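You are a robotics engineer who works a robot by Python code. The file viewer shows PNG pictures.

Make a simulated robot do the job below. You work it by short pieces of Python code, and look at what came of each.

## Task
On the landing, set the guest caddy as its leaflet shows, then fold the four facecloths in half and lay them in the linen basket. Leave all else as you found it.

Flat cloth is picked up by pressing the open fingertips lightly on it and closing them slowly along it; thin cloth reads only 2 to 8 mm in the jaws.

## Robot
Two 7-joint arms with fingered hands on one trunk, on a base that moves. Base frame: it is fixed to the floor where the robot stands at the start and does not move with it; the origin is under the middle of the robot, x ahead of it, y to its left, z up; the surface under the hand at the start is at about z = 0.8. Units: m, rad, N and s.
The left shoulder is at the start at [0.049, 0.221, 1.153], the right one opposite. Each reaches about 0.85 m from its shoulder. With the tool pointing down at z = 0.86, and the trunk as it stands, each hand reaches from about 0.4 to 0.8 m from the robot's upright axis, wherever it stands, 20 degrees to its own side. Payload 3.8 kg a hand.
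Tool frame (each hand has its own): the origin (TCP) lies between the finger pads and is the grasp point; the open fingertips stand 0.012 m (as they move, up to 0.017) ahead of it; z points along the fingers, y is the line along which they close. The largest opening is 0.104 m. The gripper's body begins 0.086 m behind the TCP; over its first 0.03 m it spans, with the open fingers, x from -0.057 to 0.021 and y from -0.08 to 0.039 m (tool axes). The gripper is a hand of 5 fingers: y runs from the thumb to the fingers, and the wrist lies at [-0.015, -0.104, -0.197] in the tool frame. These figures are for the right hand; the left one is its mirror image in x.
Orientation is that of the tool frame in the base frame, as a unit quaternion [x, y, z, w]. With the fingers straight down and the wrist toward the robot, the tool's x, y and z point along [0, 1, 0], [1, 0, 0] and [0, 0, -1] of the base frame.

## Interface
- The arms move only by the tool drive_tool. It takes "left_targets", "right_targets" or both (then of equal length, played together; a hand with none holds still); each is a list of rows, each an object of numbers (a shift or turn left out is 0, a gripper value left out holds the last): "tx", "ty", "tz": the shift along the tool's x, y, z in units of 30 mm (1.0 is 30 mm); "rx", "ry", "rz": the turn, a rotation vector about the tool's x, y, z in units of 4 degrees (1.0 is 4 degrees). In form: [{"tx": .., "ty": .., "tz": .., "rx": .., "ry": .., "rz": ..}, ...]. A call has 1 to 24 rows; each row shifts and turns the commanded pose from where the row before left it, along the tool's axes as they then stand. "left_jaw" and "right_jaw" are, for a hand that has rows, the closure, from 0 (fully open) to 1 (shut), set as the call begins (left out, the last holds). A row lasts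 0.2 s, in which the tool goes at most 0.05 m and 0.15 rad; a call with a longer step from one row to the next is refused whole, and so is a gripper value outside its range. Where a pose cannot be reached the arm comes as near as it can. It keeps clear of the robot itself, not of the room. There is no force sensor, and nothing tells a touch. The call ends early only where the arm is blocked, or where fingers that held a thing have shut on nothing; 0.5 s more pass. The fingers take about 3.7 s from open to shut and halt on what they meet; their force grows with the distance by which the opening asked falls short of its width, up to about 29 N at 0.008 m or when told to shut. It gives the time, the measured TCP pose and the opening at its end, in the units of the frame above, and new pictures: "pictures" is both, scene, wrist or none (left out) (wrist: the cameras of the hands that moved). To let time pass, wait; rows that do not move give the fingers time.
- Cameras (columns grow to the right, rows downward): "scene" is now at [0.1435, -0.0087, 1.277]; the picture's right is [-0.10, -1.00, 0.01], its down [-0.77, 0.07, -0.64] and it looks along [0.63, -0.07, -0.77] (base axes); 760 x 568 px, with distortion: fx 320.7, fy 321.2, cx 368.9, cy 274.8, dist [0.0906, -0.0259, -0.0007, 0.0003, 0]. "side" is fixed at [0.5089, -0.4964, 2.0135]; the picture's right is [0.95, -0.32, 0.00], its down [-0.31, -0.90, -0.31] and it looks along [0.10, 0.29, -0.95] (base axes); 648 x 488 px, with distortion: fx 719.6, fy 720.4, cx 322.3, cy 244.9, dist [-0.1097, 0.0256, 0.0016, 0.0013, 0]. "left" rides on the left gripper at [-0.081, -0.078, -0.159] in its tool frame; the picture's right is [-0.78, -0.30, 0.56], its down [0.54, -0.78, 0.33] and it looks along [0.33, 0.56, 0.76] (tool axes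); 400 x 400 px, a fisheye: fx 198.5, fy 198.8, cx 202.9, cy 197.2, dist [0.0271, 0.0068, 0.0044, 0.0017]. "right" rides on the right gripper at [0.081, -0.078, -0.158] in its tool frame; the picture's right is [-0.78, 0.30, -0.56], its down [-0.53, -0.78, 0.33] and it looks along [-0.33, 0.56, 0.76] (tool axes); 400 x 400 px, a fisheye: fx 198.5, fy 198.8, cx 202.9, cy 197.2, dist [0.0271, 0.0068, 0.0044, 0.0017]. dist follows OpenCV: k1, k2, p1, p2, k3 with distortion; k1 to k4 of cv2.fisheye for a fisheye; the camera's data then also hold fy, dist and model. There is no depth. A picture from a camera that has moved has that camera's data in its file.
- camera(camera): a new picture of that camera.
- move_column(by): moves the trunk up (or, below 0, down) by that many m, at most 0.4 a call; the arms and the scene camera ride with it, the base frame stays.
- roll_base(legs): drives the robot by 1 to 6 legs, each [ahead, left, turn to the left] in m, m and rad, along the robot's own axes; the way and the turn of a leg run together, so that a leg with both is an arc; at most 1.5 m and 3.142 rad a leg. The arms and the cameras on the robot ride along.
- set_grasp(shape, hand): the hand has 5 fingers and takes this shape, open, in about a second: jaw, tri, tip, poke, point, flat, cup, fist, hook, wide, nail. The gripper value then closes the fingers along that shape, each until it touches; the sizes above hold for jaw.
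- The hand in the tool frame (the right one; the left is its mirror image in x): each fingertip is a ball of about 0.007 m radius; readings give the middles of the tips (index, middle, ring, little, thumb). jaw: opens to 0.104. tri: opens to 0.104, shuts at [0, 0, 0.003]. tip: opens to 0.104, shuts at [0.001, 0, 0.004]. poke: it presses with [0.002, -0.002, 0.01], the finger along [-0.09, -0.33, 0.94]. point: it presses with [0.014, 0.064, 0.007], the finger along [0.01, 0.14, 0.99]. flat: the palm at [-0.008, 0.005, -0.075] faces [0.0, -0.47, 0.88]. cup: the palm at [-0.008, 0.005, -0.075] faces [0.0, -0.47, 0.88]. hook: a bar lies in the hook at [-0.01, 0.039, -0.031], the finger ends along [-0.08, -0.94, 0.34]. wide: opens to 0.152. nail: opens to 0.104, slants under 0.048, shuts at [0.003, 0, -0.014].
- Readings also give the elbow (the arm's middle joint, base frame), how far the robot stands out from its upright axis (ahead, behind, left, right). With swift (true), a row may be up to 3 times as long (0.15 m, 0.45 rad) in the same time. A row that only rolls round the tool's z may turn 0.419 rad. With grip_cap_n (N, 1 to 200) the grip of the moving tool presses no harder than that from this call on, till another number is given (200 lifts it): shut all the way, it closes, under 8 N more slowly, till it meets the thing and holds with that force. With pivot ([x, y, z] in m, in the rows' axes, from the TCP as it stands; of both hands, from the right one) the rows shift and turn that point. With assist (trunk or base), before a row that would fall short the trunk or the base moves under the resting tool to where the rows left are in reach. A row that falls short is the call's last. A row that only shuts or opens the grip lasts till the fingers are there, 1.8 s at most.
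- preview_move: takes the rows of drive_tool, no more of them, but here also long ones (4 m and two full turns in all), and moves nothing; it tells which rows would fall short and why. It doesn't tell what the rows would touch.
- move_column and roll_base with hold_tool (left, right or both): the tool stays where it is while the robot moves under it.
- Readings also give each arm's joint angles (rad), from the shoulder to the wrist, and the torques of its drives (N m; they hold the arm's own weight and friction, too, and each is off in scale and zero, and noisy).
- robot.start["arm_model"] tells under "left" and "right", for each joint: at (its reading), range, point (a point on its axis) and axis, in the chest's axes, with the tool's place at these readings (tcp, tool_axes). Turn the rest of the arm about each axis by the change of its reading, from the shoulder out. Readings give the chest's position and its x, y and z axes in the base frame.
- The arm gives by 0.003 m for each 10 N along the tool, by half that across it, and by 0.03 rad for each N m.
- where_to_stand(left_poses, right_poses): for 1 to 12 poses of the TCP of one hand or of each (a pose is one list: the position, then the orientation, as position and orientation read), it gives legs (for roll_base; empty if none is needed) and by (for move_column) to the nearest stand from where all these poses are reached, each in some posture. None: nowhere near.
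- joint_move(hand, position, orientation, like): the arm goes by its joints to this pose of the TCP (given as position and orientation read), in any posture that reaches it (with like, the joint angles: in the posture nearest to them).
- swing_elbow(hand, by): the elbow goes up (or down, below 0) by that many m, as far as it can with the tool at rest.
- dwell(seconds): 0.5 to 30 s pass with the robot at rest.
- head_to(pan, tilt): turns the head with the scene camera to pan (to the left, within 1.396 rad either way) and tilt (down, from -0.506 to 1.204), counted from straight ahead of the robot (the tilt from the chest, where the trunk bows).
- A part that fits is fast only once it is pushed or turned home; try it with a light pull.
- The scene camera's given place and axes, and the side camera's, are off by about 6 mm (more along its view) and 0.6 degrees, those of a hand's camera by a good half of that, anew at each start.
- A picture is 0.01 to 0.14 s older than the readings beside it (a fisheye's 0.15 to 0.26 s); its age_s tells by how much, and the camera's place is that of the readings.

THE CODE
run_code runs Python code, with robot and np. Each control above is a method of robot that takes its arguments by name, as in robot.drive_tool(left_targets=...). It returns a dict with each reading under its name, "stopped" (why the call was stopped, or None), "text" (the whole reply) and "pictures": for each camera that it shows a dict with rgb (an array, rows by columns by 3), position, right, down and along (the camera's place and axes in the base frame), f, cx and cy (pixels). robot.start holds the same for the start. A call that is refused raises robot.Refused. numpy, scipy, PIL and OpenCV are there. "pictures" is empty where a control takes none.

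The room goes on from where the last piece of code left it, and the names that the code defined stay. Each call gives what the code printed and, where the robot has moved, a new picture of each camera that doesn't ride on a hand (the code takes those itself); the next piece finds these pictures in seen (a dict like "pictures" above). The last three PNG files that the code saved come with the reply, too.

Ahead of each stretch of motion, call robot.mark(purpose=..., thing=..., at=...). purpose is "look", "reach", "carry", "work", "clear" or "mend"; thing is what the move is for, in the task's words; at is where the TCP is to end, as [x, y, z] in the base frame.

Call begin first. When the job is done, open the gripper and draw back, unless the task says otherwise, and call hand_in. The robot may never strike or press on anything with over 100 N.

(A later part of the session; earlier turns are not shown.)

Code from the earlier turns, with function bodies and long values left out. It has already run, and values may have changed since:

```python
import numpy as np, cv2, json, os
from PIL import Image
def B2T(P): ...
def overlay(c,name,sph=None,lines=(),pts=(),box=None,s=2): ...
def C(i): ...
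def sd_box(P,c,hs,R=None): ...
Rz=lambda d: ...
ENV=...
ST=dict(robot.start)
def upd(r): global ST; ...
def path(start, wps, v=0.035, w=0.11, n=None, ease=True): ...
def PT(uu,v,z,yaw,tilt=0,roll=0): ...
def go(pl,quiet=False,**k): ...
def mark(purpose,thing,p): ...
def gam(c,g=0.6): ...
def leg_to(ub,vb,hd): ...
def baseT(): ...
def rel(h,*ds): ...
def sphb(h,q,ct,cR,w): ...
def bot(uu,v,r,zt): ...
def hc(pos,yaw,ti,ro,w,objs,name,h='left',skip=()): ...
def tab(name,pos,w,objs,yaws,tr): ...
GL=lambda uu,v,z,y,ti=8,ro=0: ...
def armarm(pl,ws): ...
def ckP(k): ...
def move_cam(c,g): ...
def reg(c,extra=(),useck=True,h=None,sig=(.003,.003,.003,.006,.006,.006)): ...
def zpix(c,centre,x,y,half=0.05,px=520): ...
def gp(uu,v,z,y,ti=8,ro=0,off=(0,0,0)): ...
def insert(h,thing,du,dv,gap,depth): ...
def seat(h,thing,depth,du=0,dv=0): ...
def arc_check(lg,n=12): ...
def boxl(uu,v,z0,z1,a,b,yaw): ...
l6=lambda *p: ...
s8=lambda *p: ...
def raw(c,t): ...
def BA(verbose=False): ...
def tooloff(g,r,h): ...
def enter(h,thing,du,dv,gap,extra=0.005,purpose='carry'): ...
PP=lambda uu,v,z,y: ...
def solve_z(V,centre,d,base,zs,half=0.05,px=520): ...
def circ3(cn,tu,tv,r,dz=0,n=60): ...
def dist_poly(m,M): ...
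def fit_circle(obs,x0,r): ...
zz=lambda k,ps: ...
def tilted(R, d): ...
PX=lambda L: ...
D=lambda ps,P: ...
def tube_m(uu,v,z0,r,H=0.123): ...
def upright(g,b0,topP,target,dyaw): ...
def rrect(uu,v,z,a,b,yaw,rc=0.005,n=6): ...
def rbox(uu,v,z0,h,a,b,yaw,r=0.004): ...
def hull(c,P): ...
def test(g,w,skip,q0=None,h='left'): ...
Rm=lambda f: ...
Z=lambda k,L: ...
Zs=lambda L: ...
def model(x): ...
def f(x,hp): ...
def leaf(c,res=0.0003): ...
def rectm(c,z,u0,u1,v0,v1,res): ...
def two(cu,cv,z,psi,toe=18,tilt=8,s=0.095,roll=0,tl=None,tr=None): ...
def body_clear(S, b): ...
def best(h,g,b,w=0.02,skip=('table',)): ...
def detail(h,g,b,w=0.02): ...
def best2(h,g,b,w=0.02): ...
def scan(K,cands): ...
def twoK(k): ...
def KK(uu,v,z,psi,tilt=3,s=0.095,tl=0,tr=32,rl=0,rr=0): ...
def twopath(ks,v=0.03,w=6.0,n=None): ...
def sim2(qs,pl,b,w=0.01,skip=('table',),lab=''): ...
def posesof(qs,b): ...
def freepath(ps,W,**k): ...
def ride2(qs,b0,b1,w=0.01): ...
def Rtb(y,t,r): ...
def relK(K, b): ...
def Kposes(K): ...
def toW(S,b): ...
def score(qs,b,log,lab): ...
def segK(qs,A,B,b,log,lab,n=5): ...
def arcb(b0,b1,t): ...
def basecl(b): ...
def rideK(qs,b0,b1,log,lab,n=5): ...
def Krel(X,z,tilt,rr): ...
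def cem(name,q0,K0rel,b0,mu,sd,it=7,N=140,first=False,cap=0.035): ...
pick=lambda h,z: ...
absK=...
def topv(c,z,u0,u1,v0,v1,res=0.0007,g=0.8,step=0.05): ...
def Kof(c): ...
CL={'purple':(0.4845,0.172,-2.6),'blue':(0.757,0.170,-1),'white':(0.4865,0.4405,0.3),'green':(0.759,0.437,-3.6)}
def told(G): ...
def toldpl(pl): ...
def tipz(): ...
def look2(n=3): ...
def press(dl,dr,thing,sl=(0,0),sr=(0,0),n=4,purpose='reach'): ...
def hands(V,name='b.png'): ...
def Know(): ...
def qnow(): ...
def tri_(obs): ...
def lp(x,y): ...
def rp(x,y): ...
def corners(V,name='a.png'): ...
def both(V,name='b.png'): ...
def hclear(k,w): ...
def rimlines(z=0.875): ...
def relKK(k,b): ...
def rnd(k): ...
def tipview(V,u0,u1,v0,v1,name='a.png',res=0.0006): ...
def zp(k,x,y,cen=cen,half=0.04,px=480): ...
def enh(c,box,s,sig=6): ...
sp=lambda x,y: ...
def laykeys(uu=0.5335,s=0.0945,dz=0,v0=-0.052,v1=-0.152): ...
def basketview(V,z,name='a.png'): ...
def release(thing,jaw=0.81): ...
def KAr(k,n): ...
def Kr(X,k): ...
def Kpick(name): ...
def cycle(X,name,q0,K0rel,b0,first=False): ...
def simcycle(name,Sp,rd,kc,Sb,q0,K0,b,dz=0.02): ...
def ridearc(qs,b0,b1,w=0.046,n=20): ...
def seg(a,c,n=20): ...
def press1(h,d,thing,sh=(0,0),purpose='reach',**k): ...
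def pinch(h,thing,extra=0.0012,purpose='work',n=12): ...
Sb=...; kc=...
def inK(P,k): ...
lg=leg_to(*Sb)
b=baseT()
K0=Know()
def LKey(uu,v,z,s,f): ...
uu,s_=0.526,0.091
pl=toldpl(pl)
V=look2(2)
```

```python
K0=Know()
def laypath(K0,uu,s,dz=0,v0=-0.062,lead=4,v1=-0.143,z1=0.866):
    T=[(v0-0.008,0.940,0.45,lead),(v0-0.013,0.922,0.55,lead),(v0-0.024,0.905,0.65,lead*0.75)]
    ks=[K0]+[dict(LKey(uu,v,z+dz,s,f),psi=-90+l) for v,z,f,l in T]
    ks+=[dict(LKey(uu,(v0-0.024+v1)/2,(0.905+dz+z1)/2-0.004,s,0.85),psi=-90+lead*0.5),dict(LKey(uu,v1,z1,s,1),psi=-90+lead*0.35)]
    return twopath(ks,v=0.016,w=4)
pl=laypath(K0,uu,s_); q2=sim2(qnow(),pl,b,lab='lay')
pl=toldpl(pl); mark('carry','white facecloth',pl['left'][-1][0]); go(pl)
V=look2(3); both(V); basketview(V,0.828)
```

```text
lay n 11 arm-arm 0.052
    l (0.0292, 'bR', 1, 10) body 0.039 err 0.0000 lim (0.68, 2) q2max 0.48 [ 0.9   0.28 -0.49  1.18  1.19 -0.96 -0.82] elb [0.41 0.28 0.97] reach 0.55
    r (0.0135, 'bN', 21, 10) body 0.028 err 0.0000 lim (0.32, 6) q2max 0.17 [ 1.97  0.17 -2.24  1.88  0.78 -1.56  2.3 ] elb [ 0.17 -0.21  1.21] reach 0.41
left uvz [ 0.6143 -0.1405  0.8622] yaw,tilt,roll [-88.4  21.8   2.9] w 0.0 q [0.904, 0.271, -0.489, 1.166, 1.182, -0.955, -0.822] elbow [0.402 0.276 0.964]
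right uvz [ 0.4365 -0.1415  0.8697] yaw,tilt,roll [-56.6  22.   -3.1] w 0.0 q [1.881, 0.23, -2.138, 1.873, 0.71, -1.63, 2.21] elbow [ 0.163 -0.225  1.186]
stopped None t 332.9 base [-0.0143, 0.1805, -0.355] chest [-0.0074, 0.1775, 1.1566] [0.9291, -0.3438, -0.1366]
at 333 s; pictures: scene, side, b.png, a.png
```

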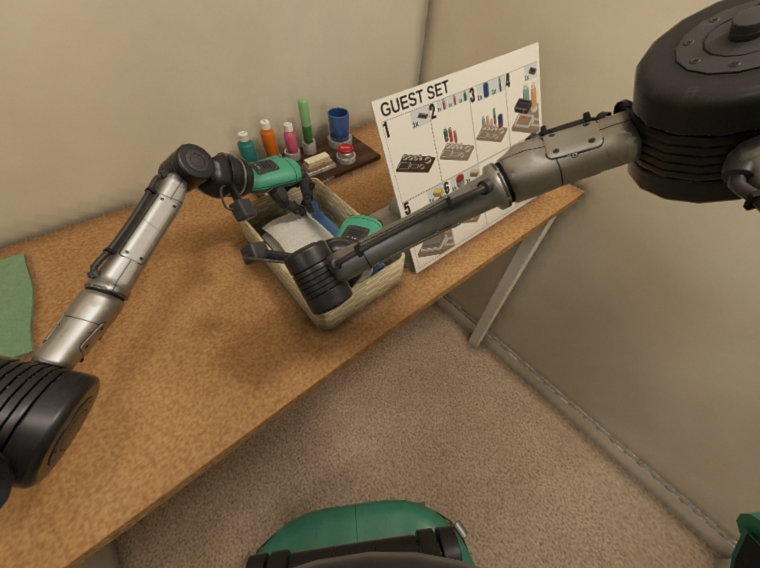

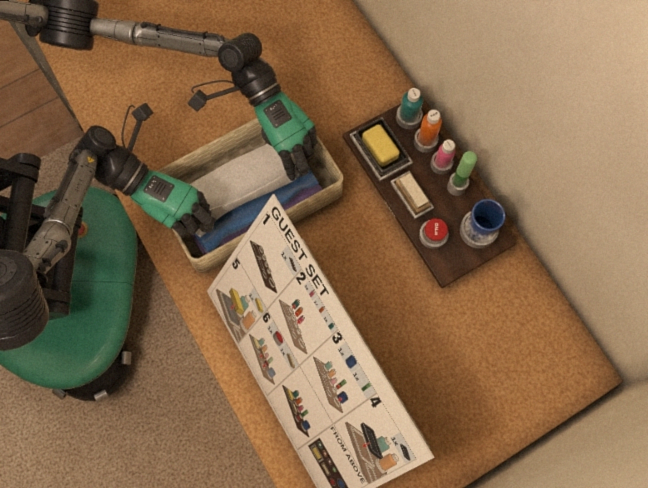

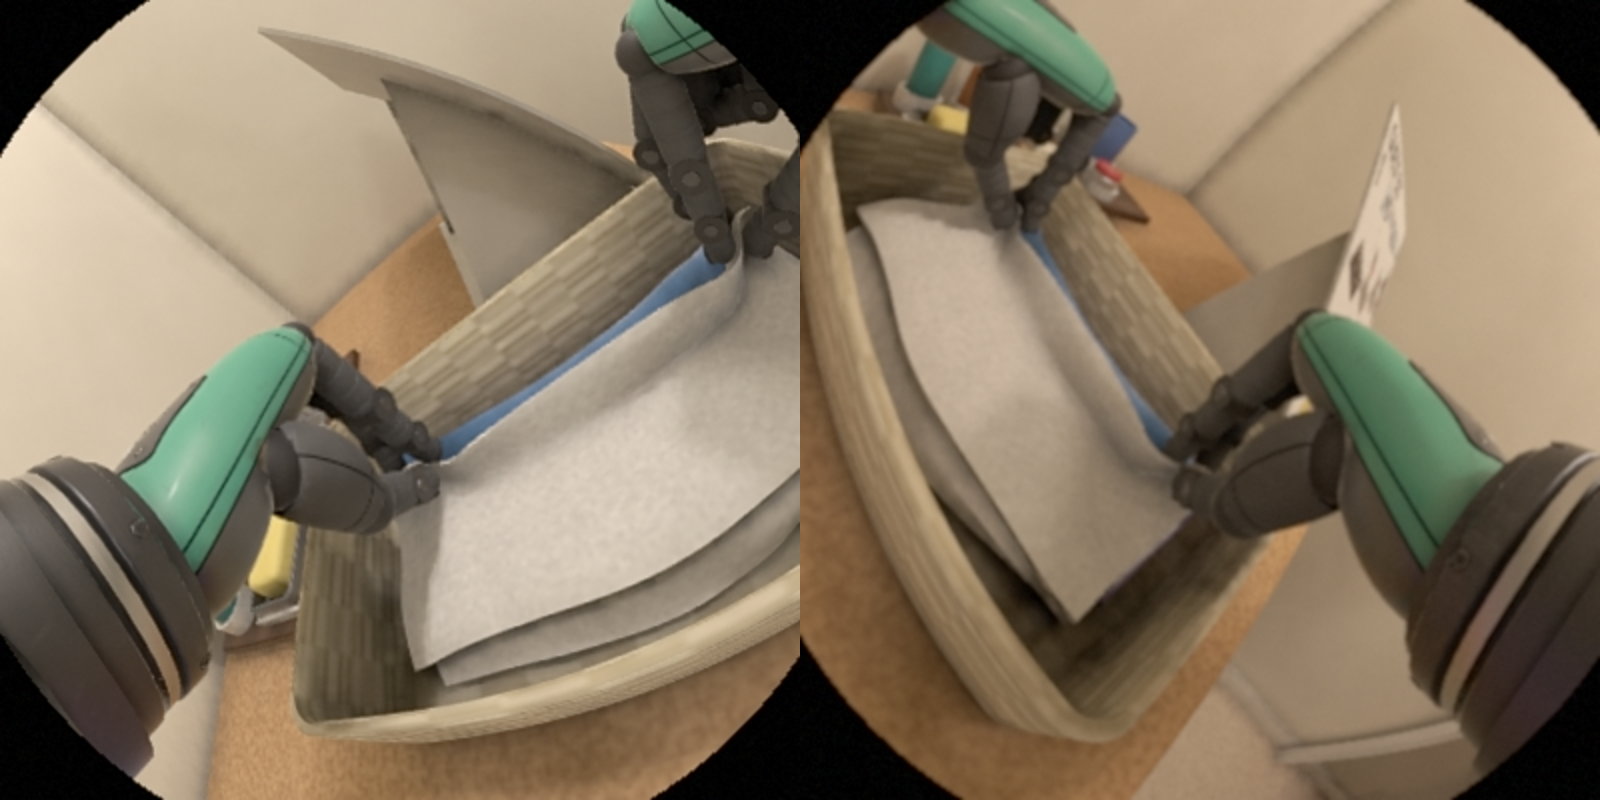

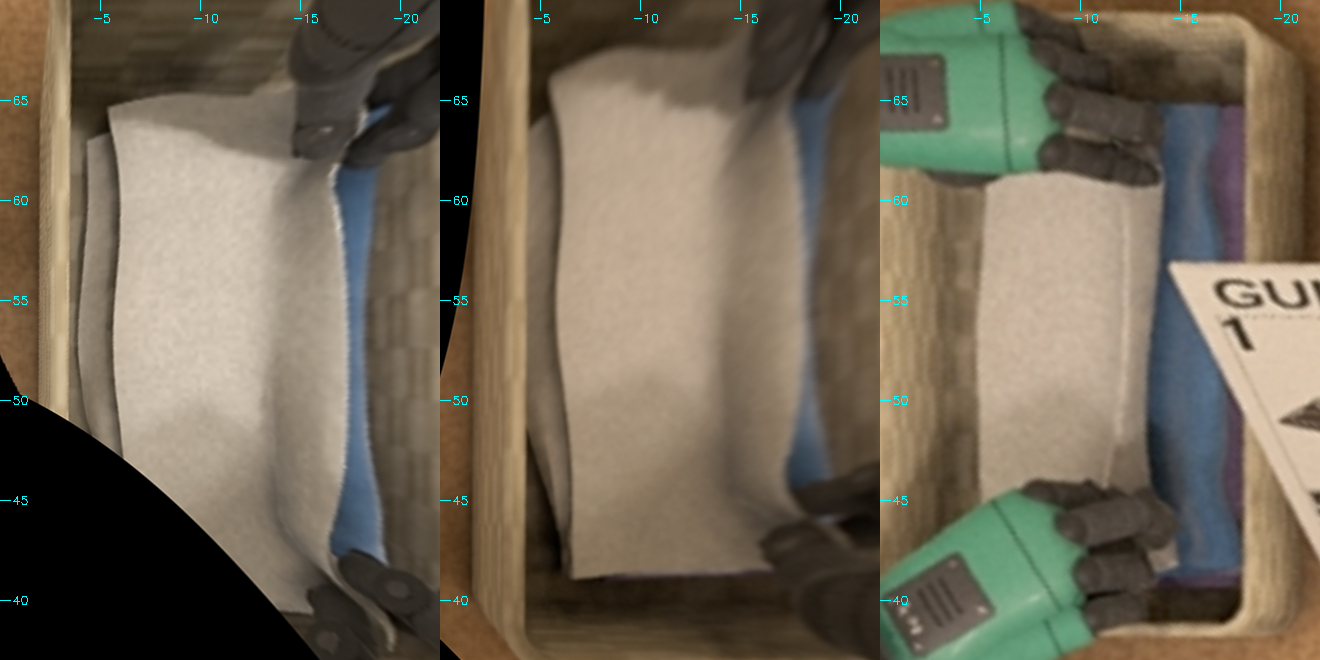

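```python
def release(thing,jaw=0.81,fw=0.007):
    ds=[(0,-fw*0.6,0),(0,-fw,0.0),(0,-fw-0.002,0.003),(0,-fw-0.004,0.011),(0,-fw-0.005,0.024),(0,-fw-0.004,0.040),(0,-fw,0.052),(0,-fw+0.004,0.058)]
    pl={h:rel(h,*ds) for h in ('left','right')}
    sim2(qnow(),pl,baseT(),w=0.02,lab='release'); mark('clear',thing,pl['left'][-1][0]); go(pl,left_jaw=jaw,right_jaw=jaw)
release('white facecloth')
V=look2(3); both(V); basketview(V,0.835)
```

```text
release n 8 arm-arm 0.049
    l (0.0182, 'bR', 1, 2) body 0.038 err 0.0000 lim (0.66, 2) q2max 0.29 [ 0.96  0.29 -0.49  1.26  1.15 -1.04 -0.69] elb [0.42 0.27 0.98] reach 0.54
    r (0.0148, 'bN', 21, 0) body 0.035 err 0.0000 lim (0.35, 6) q2max 0.29 [ 1.99  0.29 -2.07  1.95  0.8  -1.66  2.14] elb [ 0.15 -0.23  1.22] reach 0.40
left uvz [ 0.6147 -0.1429  0.9203] yaw,tilt,roll [-88.3  21.9   3. ] w 0.0195 q [0.976, 0.286, -0.485, 1.232, 1.154, -1.037, -0.707] elbow [0.415 0.273 0.982]
right uvz [ 0.4363 -0.1446  0.9272] yaw,tilt,roll [-56.6  22.   -3.1] w 0.0205 q [1.981, 0.29, -2.059, 1.936, 0.789, -1.658, 2.126] elbow [ 0.148 -0.234  1.217]
stopped None t 334.9 base [-0.0143, 0.1805, -0.355] chest [-0.0079, 0.1778, 1.1574] [0.9293, -0.3439, -0.1351]
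at 335 s; pictures: scene, side, b.png, a.png
```

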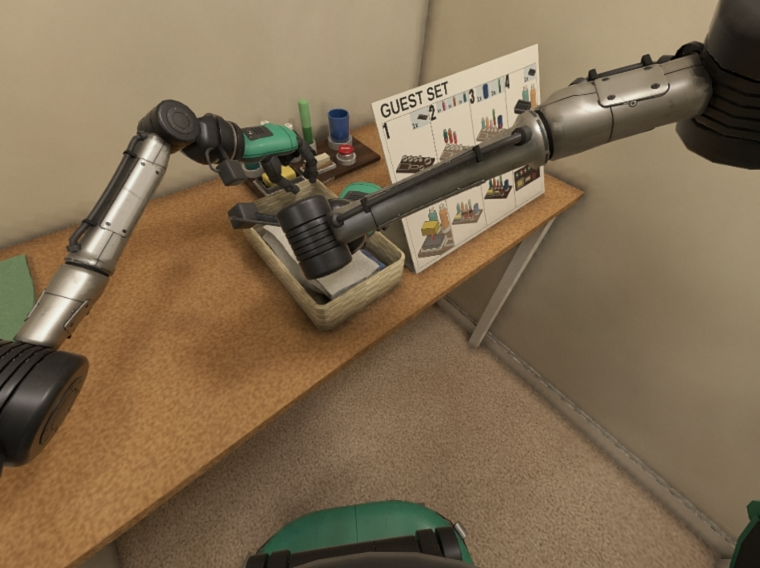

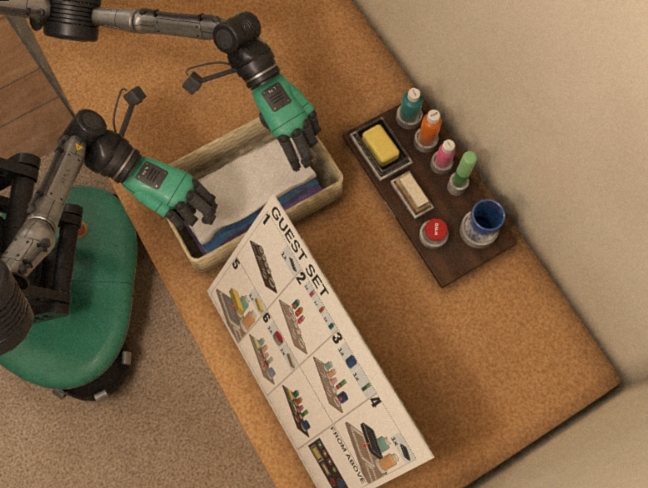

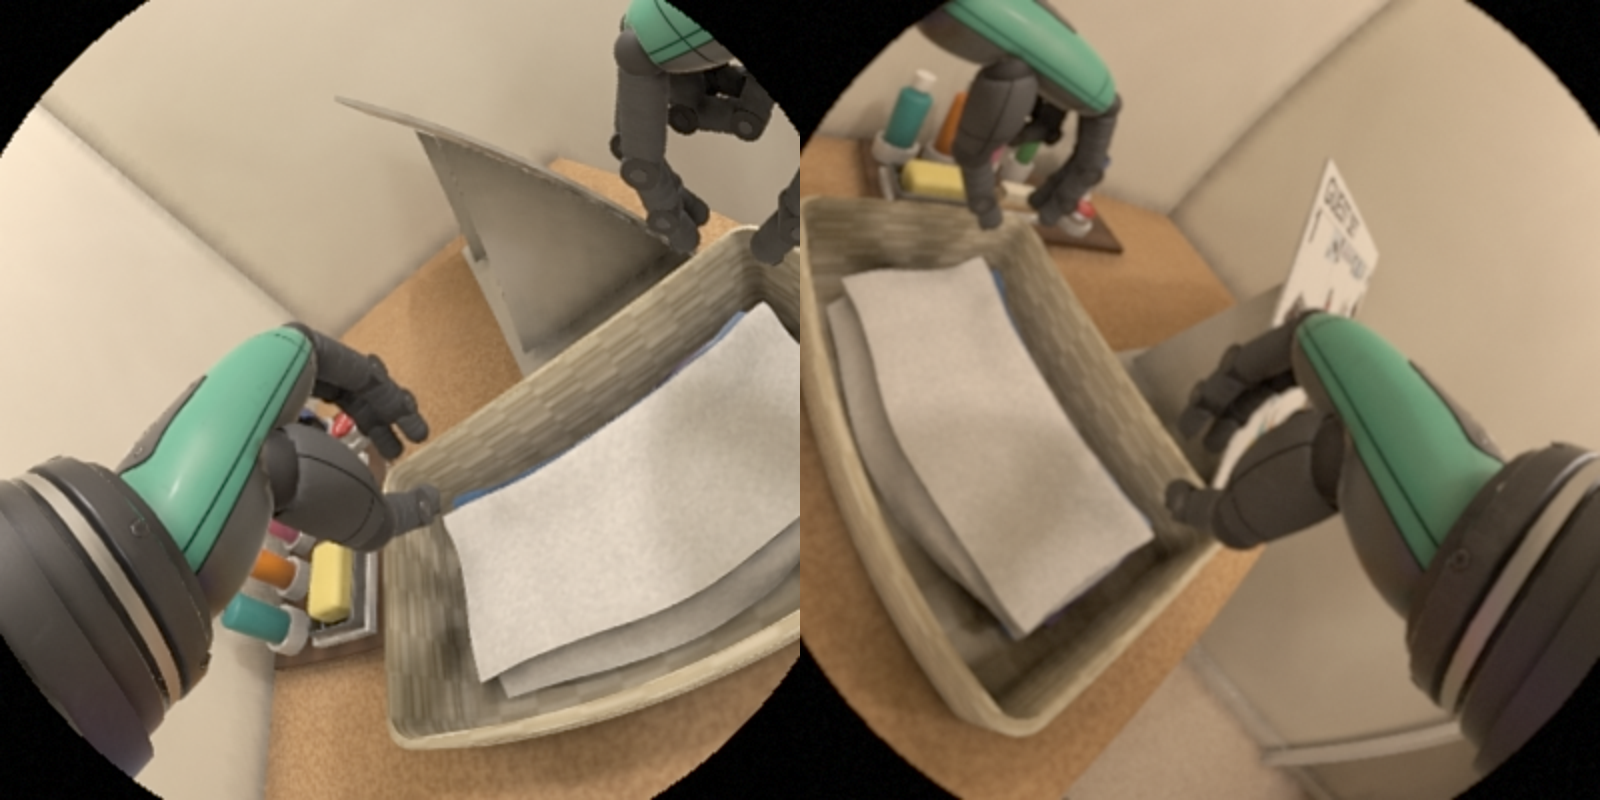

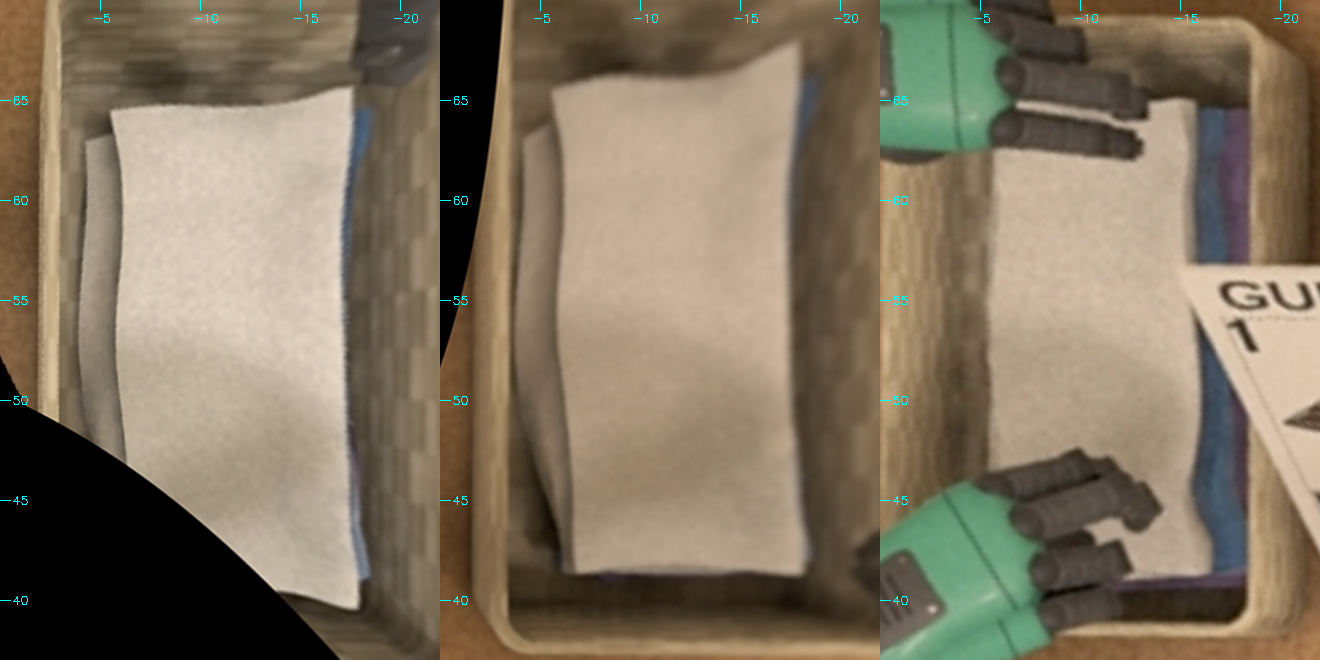

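```python
ENV['wallL']=lambda P:np.minimum(sd_box(P,(0.635,0.93,1.0),(0.365,0.31,1.0)),sd_box(P,(0.32,0.915,1.0),(0.045,0.305,1.0)))
def Kpick(name): cu,cv,ps_=CL[name]; return KK(cu-0.009,cv-0.005,0.816,ps_,1,s=0.0915,tl=-4,tr=14,rl=0,rr=12)
b=baseT(); K0=Know(); K0rel=KAr(relKK(K0,b),1)[0]
xg,qg,Bg=cem('green',qnow(),K0rel,np.array(b,float),[0.12,0.10,18,0.04,0.19,-35,0.58,0.02,-12,0.58,0.03,-30],[.02,.04,6,.03,.03,4,.03,.04,8,.03,.04,8],it=12,N=240,cap=0.04)
```

```text
green [  0.11   0.13  18.71   0.09   0.13 -28.55   0.65   0.04   0.2    0.62   0.01 -48.82] score 0.029 cost 0.94 [('pinch2 l env', 0.029), ('approach l env', 0.029), ('pinch2 l reach', 0.03), ('approach l reach', 0.03), ('ride out l env', 0.032)]
   q {'left': [0.69, 0.31, -0.46, 1.51, 1.11, -1.03, -0.74], 'right': [2.07, 0.05, -2.32, 2.09, 0.99, -1.66, 2.62]}
at 335 s; pictures: none, as the robot has not moved
```

```python
def simgreen(Sp,rd,kc,Sb):
    Kp=Kpick('green'); K1=dict(Kp,tr=3,rr=0); print('=== rel pick',rnd(relKK(Kp,Sp)),rnd(absK(rd,Sp)))
    q1=sim2(qnow(),twopath([K0,absK(rd,b)]),b,w=0.046,lab='ready'); ridearc(q1,b,Sp); print(arc_check(leg_to(*Sp)).min())
    G=twoK(K1); P0=twoK(absK(rd,Sp)); wait=PT(*(B2T(G['left'][0])+np.array([-0.065,-0.015,0.056])),K1['psi']+3,2,0)
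    q2=sim2(q1,freepath(P0,{'left':[wait],'right':[(G['right'][0]+[0,0,0.04],G['right'][1]),G['right']]}),Sp,w=0.046,lab='right pinch')
    G2=twoK(Kp); q2=sim2(q2,freepath({'left':wait,'right':G['right']},{'left':[(wait[0]*0.7+0.3*G2['left'][0],wait[1]),G2['left']],'right':[G2['right'],(G2['right'][0]+[0,0,0.01],G2['right'][1])]}),Sp,w=0.046,lab='left pinch')
    Kc=absK(kc,Sp); Kl=dict(Kp,z=0.92,u=0.85*Kp['u']+0.15*Kc['u'],v=0.85*Kp['v']+0.15*Kc['v'],tilt=5,tr=22,rr=9)
    q3=sim2(q2,twopath([Kp,Kl,Kc]),Sp,lab='lift'); ridearc(q3,Sp,Sb,0.01); print(rnd(Kc),rnd(absK(kc,Sb)))
    q4=sim2(q3,twopath([absK(kc,Sb),LKey(0.526,-0.07,1.006,0.091,0),LKey(0.526,-0.07,0.95,0.091,0.4),LKey(0.526,-0.15,0.875,0.091,1)]),Sb,lab='lay')
simgreen((0.11,0.125,18.5),KK(0.60,0.0,0.94,-14,4,s=0.097,tl=-2,tr=14,rl=0,rr=7),KK(0.565,0.03,1.012,-28,15,s=0.091,rr=4),(0.045,0.195,-33))
```

```text
=== rel pick {'u': 0.704, 'v': 0.088, 'z': 0.816, 'psi': -22.1, 'tilt': 1.0, 's': 0.091, 'tl': -4.0, 'tr': 14.0, 'rl': 0.0, 'rr': 12.0} {'u': 0.679, 'v': 0.315, 'z': 0.94, 'psi': 4.5, 'tilt': 4.0, 's': 0.097, 'tl': -2.0, 'tr': 14.0, 'rl': 0.0, 'rr': 7.0}
ready n 9 arm-arm 0.029
    l (0.055, 'bR', 0, 0) body 0.041 err 0.0000 lim (0.54, 6) q2max 0.36 [ 0.95  0.33 -0.58  1.63  0.45 -1.46  0.4 ] elb [0.42 0.28 0.98] reach 0.47
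    r (0.0364, 'bN', 19, 0) body 0.040 err 0.0000 lim (0.39, 6) q2max 0.71 [ 2.05  0.71 -2.06  1.86  1.03 -0.91  1.46] elb [ 0.05 -0.3   1.22] reach 0.42
  arc {'left': (0.0399, 'wallL', 51, np.float64(1.0)), 'right': (0.0519, 'bR', 19, np.float64(0.0))} base 0.045
0.022
right pinch n 8 arm-arm -0.009
    l (0.0203, 'wallL', 51, 7) body 0.042 err 0.0000 lim (0.56, 6) q2max 0.41 [ 0.95  0.41 -0.51  1.3   0.66 -1.21  0.02] elb [0.26 0.52 0.98] reach 0.53
    r (0.1354, 'wallB', 7, 5) body 0.019 err 0.0000 lim (0.38, 2) q2max 0.63 [ 1.68 -0.02 -2.07  0.88  1.15 -1.03  1.53] elb [0.49 0.06 1.13] reach 0.59
left pinch n 5 arm-arm 0.006
    l (0.0235, 'wallL', 51, 0) body 0.034 err 0.0000 lim (0.58, 2) q2max 0.39 [ 1.18  0.18 -0.55  0.64  0.68 -0.94 -0.19] elb [0.33 0.47 1.03] reach 0.61
    r (0.1334, 'wallB', 7, 3) body 0.021 err 0.0000 lim (0.41, 2) q2max 0.20 [ 1.71  0.2  -2.04  1.13  1.08 -0.75  1.53] elb [ 0.51 -0.01  1.14] reach 0.56
lift n 11 arm-arm 0.030
    l (0.0105, 'wallL', 51, 9) body 0.035 err 0.0000 lim (0.6, 2) q2max 0.47 [ 0.92  0.47 -0.44  1.8   0.73 -1.36  0.14] elb [0.25 0.53 0.98] reach 0.43
    r (0.1412, 'wallB', 7, 0) body 0.033 err 0.0000 lim (0.37, 4) q2max 0.69 [ 2.23  0.69 -2.03  2.15  0.89 -1.1   1.68] elb [ 0.49 -0.16  1.26] reach 0.35
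  arc {'left': (0.0109, 'wallL', 51, np.float64(0.0)), 'right': (0.123, 'bL', 19, np.float64(0.68))} base 0.045
{'u': 0.636, 'v': 0.333, 'z': 1.012, 'psi': -9.5, 'tilt': 15.0, 's': 0.091, 'tl': 0.0, 'tr': 32.0, 'rl': 0.0, 'rr': 4.0} {'u': 0.535, 'v': -0.088, 'z': 1.012, 'psi': -61.0, 'tilt': 15.0, 's': 0.091, 'tl': 0.0, 'tr': 32.0, 'rl': 0.0, 'rr': 4.0}
lay n 13 arm-arm 0.052
    l (0.0254, 'bR', 1, 12) body 0.036 err 0.0000 lim (0.62, 2) q2max 0.47 [ 0.92  0.22 -0.49  1.17  1.13 -0.97 -0.79] elb [0.42 0.27 0.97] reach 0.55
    r (0.0191, 'bN', 21, 12) body 0.030 err 0.0000 lim (0.29, 3) q2max 0.65 [ 2.02  0.24 -2.27  1.96  0.79 -1.56  2.32] elb [ 0.18 -0.21  1.22] reach 0.39
at 335 s; pictures: none, as the robot has not moved
```

```python
def simgreen(Sp,rd,kc,Sb):
    Kp=Kpick('green'); K1=dict(Kp,tr=3,rr=0); print('=== rel pick',rnd(relKK(Kp,Sp)),rnd(absK(rd,Sp)))
    q1=sim2(qnow(),twopath([K0,absK(rd,b)]),b,w=0.046,lab='ready'); ridearc(q1,b,Sp); print(arc_check(leg_to(*Sp)).min())
    G=twoK(K1); P0=twoK(absK(rd,Sp)); wait=PT(*(B2T(G['left'][0])+np.array([-0.07,-0.018,0.06])),K1['psi']+3,2,0); g=B2T(G['right'][0])
    q2=sim2(q1,freepath(P0,{'left':[wait],'right':[PT(g[0]-0.012,g[1]-0.035,0.875,6,2,5),PT(g[0],g[1],0.835,0,1,0),G['right']]}),Sp,w=0.046,lab='right pinch')
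    G2=twoK(Kp); q2=sim2(q2,freepath({'left':wait,'right':G['right']},{'left':[(wait[0]*0.85+0.15*G2['left'][0],wait[1]),(wait[0]*0.6+0.4*G2['left'][0],wait[1]),G2['left']],'right':[G2['right'],(G2['right'][0]+[0,0,0.01],G2['right'][1])]},w=0.05) if False else {'left':[wait]*3+path(wait,[G2['left']],n=5),'right':path(G['right'],[G2['right']],n=5)+[G2['right']]*3},Sp,w=0.046,lab='left pinch')
    Kc=absK(kc,Sp); Kl=dict(Kp,z=0.92,u=0.85*Kp['u']+0.15*Kc['u'],v=0.8*Kp['v']+0.2*Kc['v'],tilt=5,tr=22,rr=9)
    q3=sim2(q2,twopath([Kp,Kl,Kc]),Sp,lab='lift'); ridearc(q3,Sp,Sb,0.01); print(rnd(Kc),rnd(absK(kc,Sb)))
    q4=sim2(q3,twopath([absK(kc,Sb),LKey(0.526,-0.07,1.006,0.091,0),LKey(0.526,-0.07,0.95,0.091,0.4),LKey(0.526,-0.15,0.875,0.091,1)]),Sb,lab='lay')
simgreen((0.12,0.125,16),KK(0.615,0.02,0.94,-6,4,s=0.097,tl=0,tr=8,rl=0,rr=9),KK(0.59,0.01,1.012,-24,15,s=0.091,rr=4),(0.035,0.21,-30))
```

```text
=== rel pick {'u': 0.69, 'v': 0.121, 'z': 0.816, 'psi': -19.6, 'tilt': 1.0, 's': 0.091, 'tl': -4.0, 'tr': 14.0, 'rl': 0.0, 'rr': 12.0} {'u': 0.706, 'v': 0.314, 'z': 0.94, 'psi': 10.0, 'tilt': 4.0, 's': 0.097, 'tl': 0.0, 'tr': 8.0, 'rl': 0.0, 'rr': 9.0}
ready n 11 arm-arm 0.026
    l (0.0531, 'bL', 19, 7) body 0.041 err 0.0000 lim (0.51, 6) q2max 0.38 [ 0.93  0.35 -0.56  1.64  0.39 -1.5   0.46] elb [0.42 0.29 0.97] reach 0.47
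    r (0.0369, 'bN', 19, 0) body 0.040 err 0.0000 lim (0.38, 6) q2max 0.64 [ 2.02  0.64 -2.04  1.72  1.1  -0.83  1.38] elb [ 0.07 -0.29  1.22] reach 0.45
  arc {'left': (0.0437, 'wallL', 51, np.float64(1.0)), 'right': (0.052, 'bL', 19, np.float64(0.47))} base 0.038
0.016
right pinch n 8 arm-arm -0.004
    l (0.0105, 'wallL', 51, 7) body 0.044 err 0.0000 lim (0.53, 6) q2max 0.49 [ 0.86  0.49 -0.46  1.45  0.67 -1.26  0.07] elb [0.26 0.53 0.97] reach 0.50
    r (0.1354, 'wallB', 7, 6) body 0.016 err 0.0000 lim (0.32, 2) q2max 0.59 [ 1.66 -0.08 -2.05  0.86  1.14 -1.04  1.52] elb [0.49 0.05 1.13] reach 0.59
left pinch n 8 arm-arm 0.021
    l (0.0105, 'wallL', 51, 0) body 0.040 err 0.0000 lim (0.69, 2) q2max 0.49 [ 1.07  0.29 -0.52  0.86  0.65 -1.01 -0.12] elb [0.32 0.49 1.01] reach 0.59
    r (0.1334, 'wallB', 7, 4) body 0.018 err 0.0000 lim (0.35, 2) q2max 0.13 [ 1.68  0.13 -2.03  1.1   1.06 -0.75  1.53] elb [ 0.51 -0.    1.13] reach 0.56
lift n 11 arm-arm 0.030
    l (0.0261, 'wallL', 51, 7) body 0.041 err 0.0000 lim (0.65, 6) q2max 0.39 [ 0.96  0.39 -0.49  1.73  0.62 -1.36  0.2 ] elb [0.29 0.51 0.99] reach 0.45
    r (0.1411, 'wallB', 7, 0) body 0.030 err 0.0000 lim (0.45, 4) q2max 0.77 [ 2.2   0.77 -2.04  2.06  0.9  -0.95  1.5 ] elb [ 0.48 -0.19  1.25] reach 0.37
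  arc {'left': (0.029, 'wallL', 51, np.float64(0.0)), 'right': (0.123, 'bL', 19, np.float64(0.63))} base 0.038
{'u': 0.684, 'v': 0.297, 'z': 1.012, 'psi': -8.0, 'tilt': 15.0, 's': 0.091, 'tl': 0.0, 'tr': 32.0, 'rl': 0.0, 'rr': 4.0} {'u': 0.551, 'v': -0.076, 'z': 1.012, 'psi': -54.0, 'tilt': 15.0, 's': 0.091, 'tl': 0.0, 'tr': 32.0, 'rl': 0.0, 'rr': 4.0}
lay n 14 arm-arm 0.052
    l (0.0254, 'bR', 1, 13) body 0.029 err 0.0000 lim (0.49, 2) q2max 0.39 [ 1.03  0.09 -0.51  0.96  1.15 -0.95 -0.89] elb [0.41 0.27 0.99] reach 0.58
    r (0.0191, 'bN', 21, 13) body 0.036 err 0.0000 lim (0.29, 3) q2max 0.74 [ 2.    0.34 -2.27  1.97  0.75 -1.56  2.29] elb [ 0.17 -0.21  1.22] reach 0.39
at 335 s; pictures: none, as the robot has not moved
```

```python
import inspect
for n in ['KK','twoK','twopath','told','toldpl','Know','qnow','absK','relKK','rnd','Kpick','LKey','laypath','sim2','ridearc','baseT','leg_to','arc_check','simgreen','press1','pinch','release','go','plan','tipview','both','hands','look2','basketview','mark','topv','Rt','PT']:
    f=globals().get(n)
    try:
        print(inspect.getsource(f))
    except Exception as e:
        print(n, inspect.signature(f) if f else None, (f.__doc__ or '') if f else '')
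print(b,K0,CL)
```

```text
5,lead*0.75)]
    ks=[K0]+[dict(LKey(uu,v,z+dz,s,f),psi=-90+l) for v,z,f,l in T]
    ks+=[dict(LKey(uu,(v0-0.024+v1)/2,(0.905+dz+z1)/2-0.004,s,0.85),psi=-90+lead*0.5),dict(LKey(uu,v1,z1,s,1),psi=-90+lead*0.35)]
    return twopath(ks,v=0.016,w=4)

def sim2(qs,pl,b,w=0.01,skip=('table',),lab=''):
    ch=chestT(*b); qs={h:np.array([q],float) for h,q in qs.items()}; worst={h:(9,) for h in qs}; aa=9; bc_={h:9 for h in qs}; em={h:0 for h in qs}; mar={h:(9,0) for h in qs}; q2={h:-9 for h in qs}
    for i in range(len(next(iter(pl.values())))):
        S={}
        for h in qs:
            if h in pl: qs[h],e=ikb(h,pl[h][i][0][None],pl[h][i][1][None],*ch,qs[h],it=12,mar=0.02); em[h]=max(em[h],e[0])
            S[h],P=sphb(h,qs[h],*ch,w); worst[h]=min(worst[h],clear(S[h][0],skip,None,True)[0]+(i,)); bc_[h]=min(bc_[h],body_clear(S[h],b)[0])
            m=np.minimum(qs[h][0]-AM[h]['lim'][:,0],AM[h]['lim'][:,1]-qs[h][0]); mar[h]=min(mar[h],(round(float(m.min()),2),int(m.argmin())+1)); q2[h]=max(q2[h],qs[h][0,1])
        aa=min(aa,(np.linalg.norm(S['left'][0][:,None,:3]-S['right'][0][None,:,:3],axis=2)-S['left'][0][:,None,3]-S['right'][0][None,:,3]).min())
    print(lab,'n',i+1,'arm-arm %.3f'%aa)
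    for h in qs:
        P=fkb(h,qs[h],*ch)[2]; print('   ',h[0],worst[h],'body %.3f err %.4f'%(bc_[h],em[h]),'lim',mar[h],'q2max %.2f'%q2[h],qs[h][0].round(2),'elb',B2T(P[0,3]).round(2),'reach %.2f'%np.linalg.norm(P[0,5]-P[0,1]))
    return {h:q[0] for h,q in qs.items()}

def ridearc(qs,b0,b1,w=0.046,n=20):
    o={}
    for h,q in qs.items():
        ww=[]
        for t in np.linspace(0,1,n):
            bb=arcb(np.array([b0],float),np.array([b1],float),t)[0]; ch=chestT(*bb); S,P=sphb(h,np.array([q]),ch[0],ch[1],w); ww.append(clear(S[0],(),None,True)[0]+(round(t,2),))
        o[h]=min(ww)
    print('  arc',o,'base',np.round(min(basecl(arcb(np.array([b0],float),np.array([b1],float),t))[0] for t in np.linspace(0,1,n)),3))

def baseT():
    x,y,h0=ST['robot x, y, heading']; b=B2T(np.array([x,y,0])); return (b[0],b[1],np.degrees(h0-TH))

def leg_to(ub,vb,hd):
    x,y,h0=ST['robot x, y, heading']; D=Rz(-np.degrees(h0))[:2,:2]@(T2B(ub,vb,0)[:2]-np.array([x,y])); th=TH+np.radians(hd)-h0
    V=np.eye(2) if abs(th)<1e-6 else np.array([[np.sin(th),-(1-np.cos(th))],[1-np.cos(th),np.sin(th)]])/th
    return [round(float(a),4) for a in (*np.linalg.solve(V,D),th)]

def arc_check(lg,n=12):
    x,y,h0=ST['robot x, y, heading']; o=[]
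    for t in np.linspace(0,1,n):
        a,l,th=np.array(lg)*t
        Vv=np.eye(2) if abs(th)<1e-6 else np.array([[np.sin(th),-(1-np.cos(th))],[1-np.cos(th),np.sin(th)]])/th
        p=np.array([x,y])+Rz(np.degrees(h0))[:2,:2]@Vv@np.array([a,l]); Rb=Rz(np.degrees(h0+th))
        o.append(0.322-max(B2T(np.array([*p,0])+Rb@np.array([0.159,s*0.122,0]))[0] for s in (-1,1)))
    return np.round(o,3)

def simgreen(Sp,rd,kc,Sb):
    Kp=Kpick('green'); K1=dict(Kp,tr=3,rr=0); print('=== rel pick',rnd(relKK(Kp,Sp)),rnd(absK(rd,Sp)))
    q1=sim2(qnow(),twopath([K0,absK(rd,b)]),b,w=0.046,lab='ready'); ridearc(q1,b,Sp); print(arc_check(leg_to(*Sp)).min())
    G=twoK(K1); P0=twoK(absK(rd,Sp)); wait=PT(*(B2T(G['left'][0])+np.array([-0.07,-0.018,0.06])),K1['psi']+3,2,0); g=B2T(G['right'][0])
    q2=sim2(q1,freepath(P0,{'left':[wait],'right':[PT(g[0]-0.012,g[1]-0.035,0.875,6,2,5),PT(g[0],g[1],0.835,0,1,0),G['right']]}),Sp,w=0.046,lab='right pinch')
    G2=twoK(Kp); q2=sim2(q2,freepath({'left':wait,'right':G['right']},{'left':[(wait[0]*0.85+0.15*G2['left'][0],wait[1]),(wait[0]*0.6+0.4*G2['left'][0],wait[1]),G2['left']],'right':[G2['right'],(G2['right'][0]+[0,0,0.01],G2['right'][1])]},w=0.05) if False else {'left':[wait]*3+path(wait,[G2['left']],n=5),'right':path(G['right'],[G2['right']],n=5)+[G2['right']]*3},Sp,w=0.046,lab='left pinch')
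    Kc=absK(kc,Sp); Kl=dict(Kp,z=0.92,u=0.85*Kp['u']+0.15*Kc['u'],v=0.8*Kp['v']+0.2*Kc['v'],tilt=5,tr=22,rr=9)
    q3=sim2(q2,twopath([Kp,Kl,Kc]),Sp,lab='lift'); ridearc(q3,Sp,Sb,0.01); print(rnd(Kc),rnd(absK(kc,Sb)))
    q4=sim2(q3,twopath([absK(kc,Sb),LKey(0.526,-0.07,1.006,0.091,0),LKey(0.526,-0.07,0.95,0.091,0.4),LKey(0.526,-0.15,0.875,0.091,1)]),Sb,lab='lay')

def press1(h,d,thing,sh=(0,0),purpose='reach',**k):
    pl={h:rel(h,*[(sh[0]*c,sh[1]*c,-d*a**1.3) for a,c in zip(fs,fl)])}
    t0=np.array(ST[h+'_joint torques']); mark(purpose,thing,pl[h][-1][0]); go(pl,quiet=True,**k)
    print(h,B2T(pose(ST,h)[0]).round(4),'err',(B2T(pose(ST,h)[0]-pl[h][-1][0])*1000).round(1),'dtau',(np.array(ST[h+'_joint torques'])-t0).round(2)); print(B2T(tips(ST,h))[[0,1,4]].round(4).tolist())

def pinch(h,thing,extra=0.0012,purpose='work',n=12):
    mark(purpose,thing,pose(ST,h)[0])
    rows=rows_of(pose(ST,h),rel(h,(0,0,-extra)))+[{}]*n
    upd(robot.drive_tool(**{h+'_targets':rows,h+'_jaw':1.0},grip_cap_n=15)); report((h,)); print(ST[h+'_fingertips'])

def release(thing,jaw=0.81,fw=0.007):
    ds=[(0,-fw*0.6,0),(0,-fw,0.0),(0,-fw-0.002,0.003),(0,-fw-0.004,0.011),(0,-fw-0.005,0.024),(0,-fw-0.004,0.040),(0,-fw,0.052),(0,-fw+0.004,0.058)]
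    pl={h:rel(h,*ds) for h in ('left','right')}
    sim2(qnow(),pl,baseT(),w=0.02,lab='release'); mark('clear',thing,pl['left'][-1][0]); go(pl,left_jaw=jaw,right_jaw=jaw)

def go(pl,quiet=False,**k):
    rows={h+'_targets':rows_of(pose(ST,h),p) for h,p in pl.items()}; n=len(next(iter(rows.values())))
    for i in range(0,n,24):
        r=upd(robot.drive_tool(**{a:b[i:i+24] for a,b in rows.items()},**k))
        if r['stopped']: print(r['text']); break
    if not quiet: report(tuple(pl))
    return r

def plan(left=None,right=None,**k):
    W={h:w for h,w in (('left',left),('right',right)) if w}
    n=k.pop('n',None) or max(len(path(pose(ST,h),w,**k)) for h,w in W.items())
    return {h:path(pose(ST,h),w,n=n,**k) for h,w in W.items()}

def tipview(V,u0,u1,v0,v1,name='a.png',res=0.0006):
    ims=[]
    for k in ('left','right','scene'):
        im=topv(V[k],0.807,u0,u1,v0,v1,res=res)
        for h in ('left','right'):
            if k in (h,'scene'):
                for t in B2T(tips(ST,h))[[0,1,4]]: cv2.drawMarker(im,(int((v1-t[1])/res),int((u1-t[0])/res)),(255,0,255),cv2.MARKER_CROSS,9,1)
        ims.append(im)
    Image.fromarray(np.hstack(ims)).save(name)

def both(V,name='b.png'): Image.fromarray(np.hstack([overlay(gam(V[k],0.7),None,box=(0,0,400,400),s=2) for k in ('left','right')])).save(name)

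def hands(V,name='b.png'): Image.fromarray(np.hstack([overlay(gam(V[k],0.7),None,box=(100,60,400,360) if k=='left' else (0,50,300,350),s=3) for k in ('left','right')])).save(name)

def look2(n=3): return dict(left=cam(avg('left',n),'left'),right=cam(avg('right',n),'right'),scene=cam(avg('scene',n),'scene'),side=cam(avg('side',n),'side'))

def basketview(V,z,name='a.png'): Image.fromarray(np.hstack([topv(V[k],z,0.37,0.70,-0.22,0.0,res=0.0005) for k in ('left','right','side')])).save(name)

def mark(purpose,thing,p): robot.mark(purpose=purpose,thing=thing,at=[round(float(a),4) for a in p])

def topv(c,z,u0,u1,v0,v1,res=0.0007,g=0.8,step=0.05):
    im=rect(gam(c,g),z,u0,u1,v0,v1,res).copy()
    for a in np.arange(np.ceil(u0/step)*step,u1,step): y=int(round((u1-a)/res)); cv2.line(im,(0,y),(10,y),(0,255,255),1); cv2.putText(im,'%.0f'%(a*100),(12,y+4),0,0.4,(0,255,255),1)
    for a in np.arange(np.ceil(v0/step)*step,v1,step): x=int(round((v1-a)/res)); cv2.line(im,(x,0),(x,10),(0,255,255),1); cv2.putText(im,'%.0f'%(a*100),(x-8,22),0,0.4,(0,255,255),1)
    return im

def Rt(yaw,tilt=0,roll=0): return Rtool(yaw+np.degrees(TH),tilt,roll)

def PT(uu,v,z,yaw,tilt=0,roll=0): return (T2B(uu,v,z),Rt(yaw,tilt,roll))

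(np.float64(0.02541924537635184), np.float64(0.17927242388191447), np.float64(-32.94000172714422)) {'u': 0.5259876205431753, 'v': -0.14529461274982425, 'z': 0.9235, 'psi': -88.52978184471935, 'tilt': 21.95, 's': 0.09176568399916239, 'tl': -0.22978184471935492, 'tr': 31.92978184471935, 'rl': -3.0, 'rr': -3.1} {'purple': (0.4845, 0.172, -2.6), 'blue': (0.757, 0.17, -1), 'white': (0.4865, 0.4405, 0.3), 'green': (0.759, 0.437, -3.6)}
at 335 s; pictures: none, as the robot has not moved
```

```python
V=look2(2)
Image.fromarray(gam(V['scene'],0.8)).resize((1520,1136)).save('a.png')
Image.fromarray(gam(V['side'],0.8)).resize((1296,976)).save('b.png')
Image.fromarray(np.hstack([topv(V['side'],0.807,0.55,0.93,0.22,0.65,res=0.0006),topv(V['scene'],0.807,0.55,0.93,0.22,0.65,res=0.0006)])).save('c.png')
```

```text
Traceback (most recent call last):
  File "code252", line 2, in <module>
    Image.fromarray(gam(V['scene'],0.8)).resize((1520,1136)).save('a.png')
    ~~~~~~~~~~~~~~~^^^^^^^^^^^^^^^^^^^^^
AttributeError: 'dict' object has no attribute '__array_interface__'
at 335 s; pictures: none, as the robot has not moved
```

```python
Image.fromarray(gam(V['scene'],0.8)['rgb']).resize((1520,1136)).save('a.png')
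Image.fromarray(gam(V['side'],0.8)['rgb']).resize((1296,976)).save('b.png')
Image.fromarray(np.hstack([topv(V['side'],0.807,0.55,0.93,0.22,0.65,res=0.0006),topv(V['scene'],0.807,0.55,0.93,0.22,0.65,res=0.0006)])).save('c.png')
```

```text
Traceback (most recent call last):
  File "code253", line 1, in <module>
    Image.fromarray(gam(V['scene'],0.8)['rgb']).resize((1520,1136)).save('a.png')
    ~~~~~~~~~~~~~~~^^^^^^^^^^^^^^^^^^^^^^^^^^^^
TypeError: Cannot handle this data type: (1, 1, 3), <f8
at 335 s; pictures: none, as the robot has not moved
```

```python
def u8(a): return np.clip(a,0,255).astype(np.uint8)
Image.fromarray(u8(gam(V['scene'],0.8)['rgb'])).resize((1520,1136)).save('a.png')
Image.fromarray(u8(gam(V['side'],0.8)['rgb'])).resize((1296,976)).save('b.png')
Image.fromarray(np.hstack([topv(V['side'],0.807,0.55,0.93,0.22,0.65,res=0.0006),topv(V['scene'],0.807,0.55,0.93,0.22,0.65,res=0.0006)])).save('c.png')
```

```text
at 335 s; pictures: a.png, b.png, c.png
```

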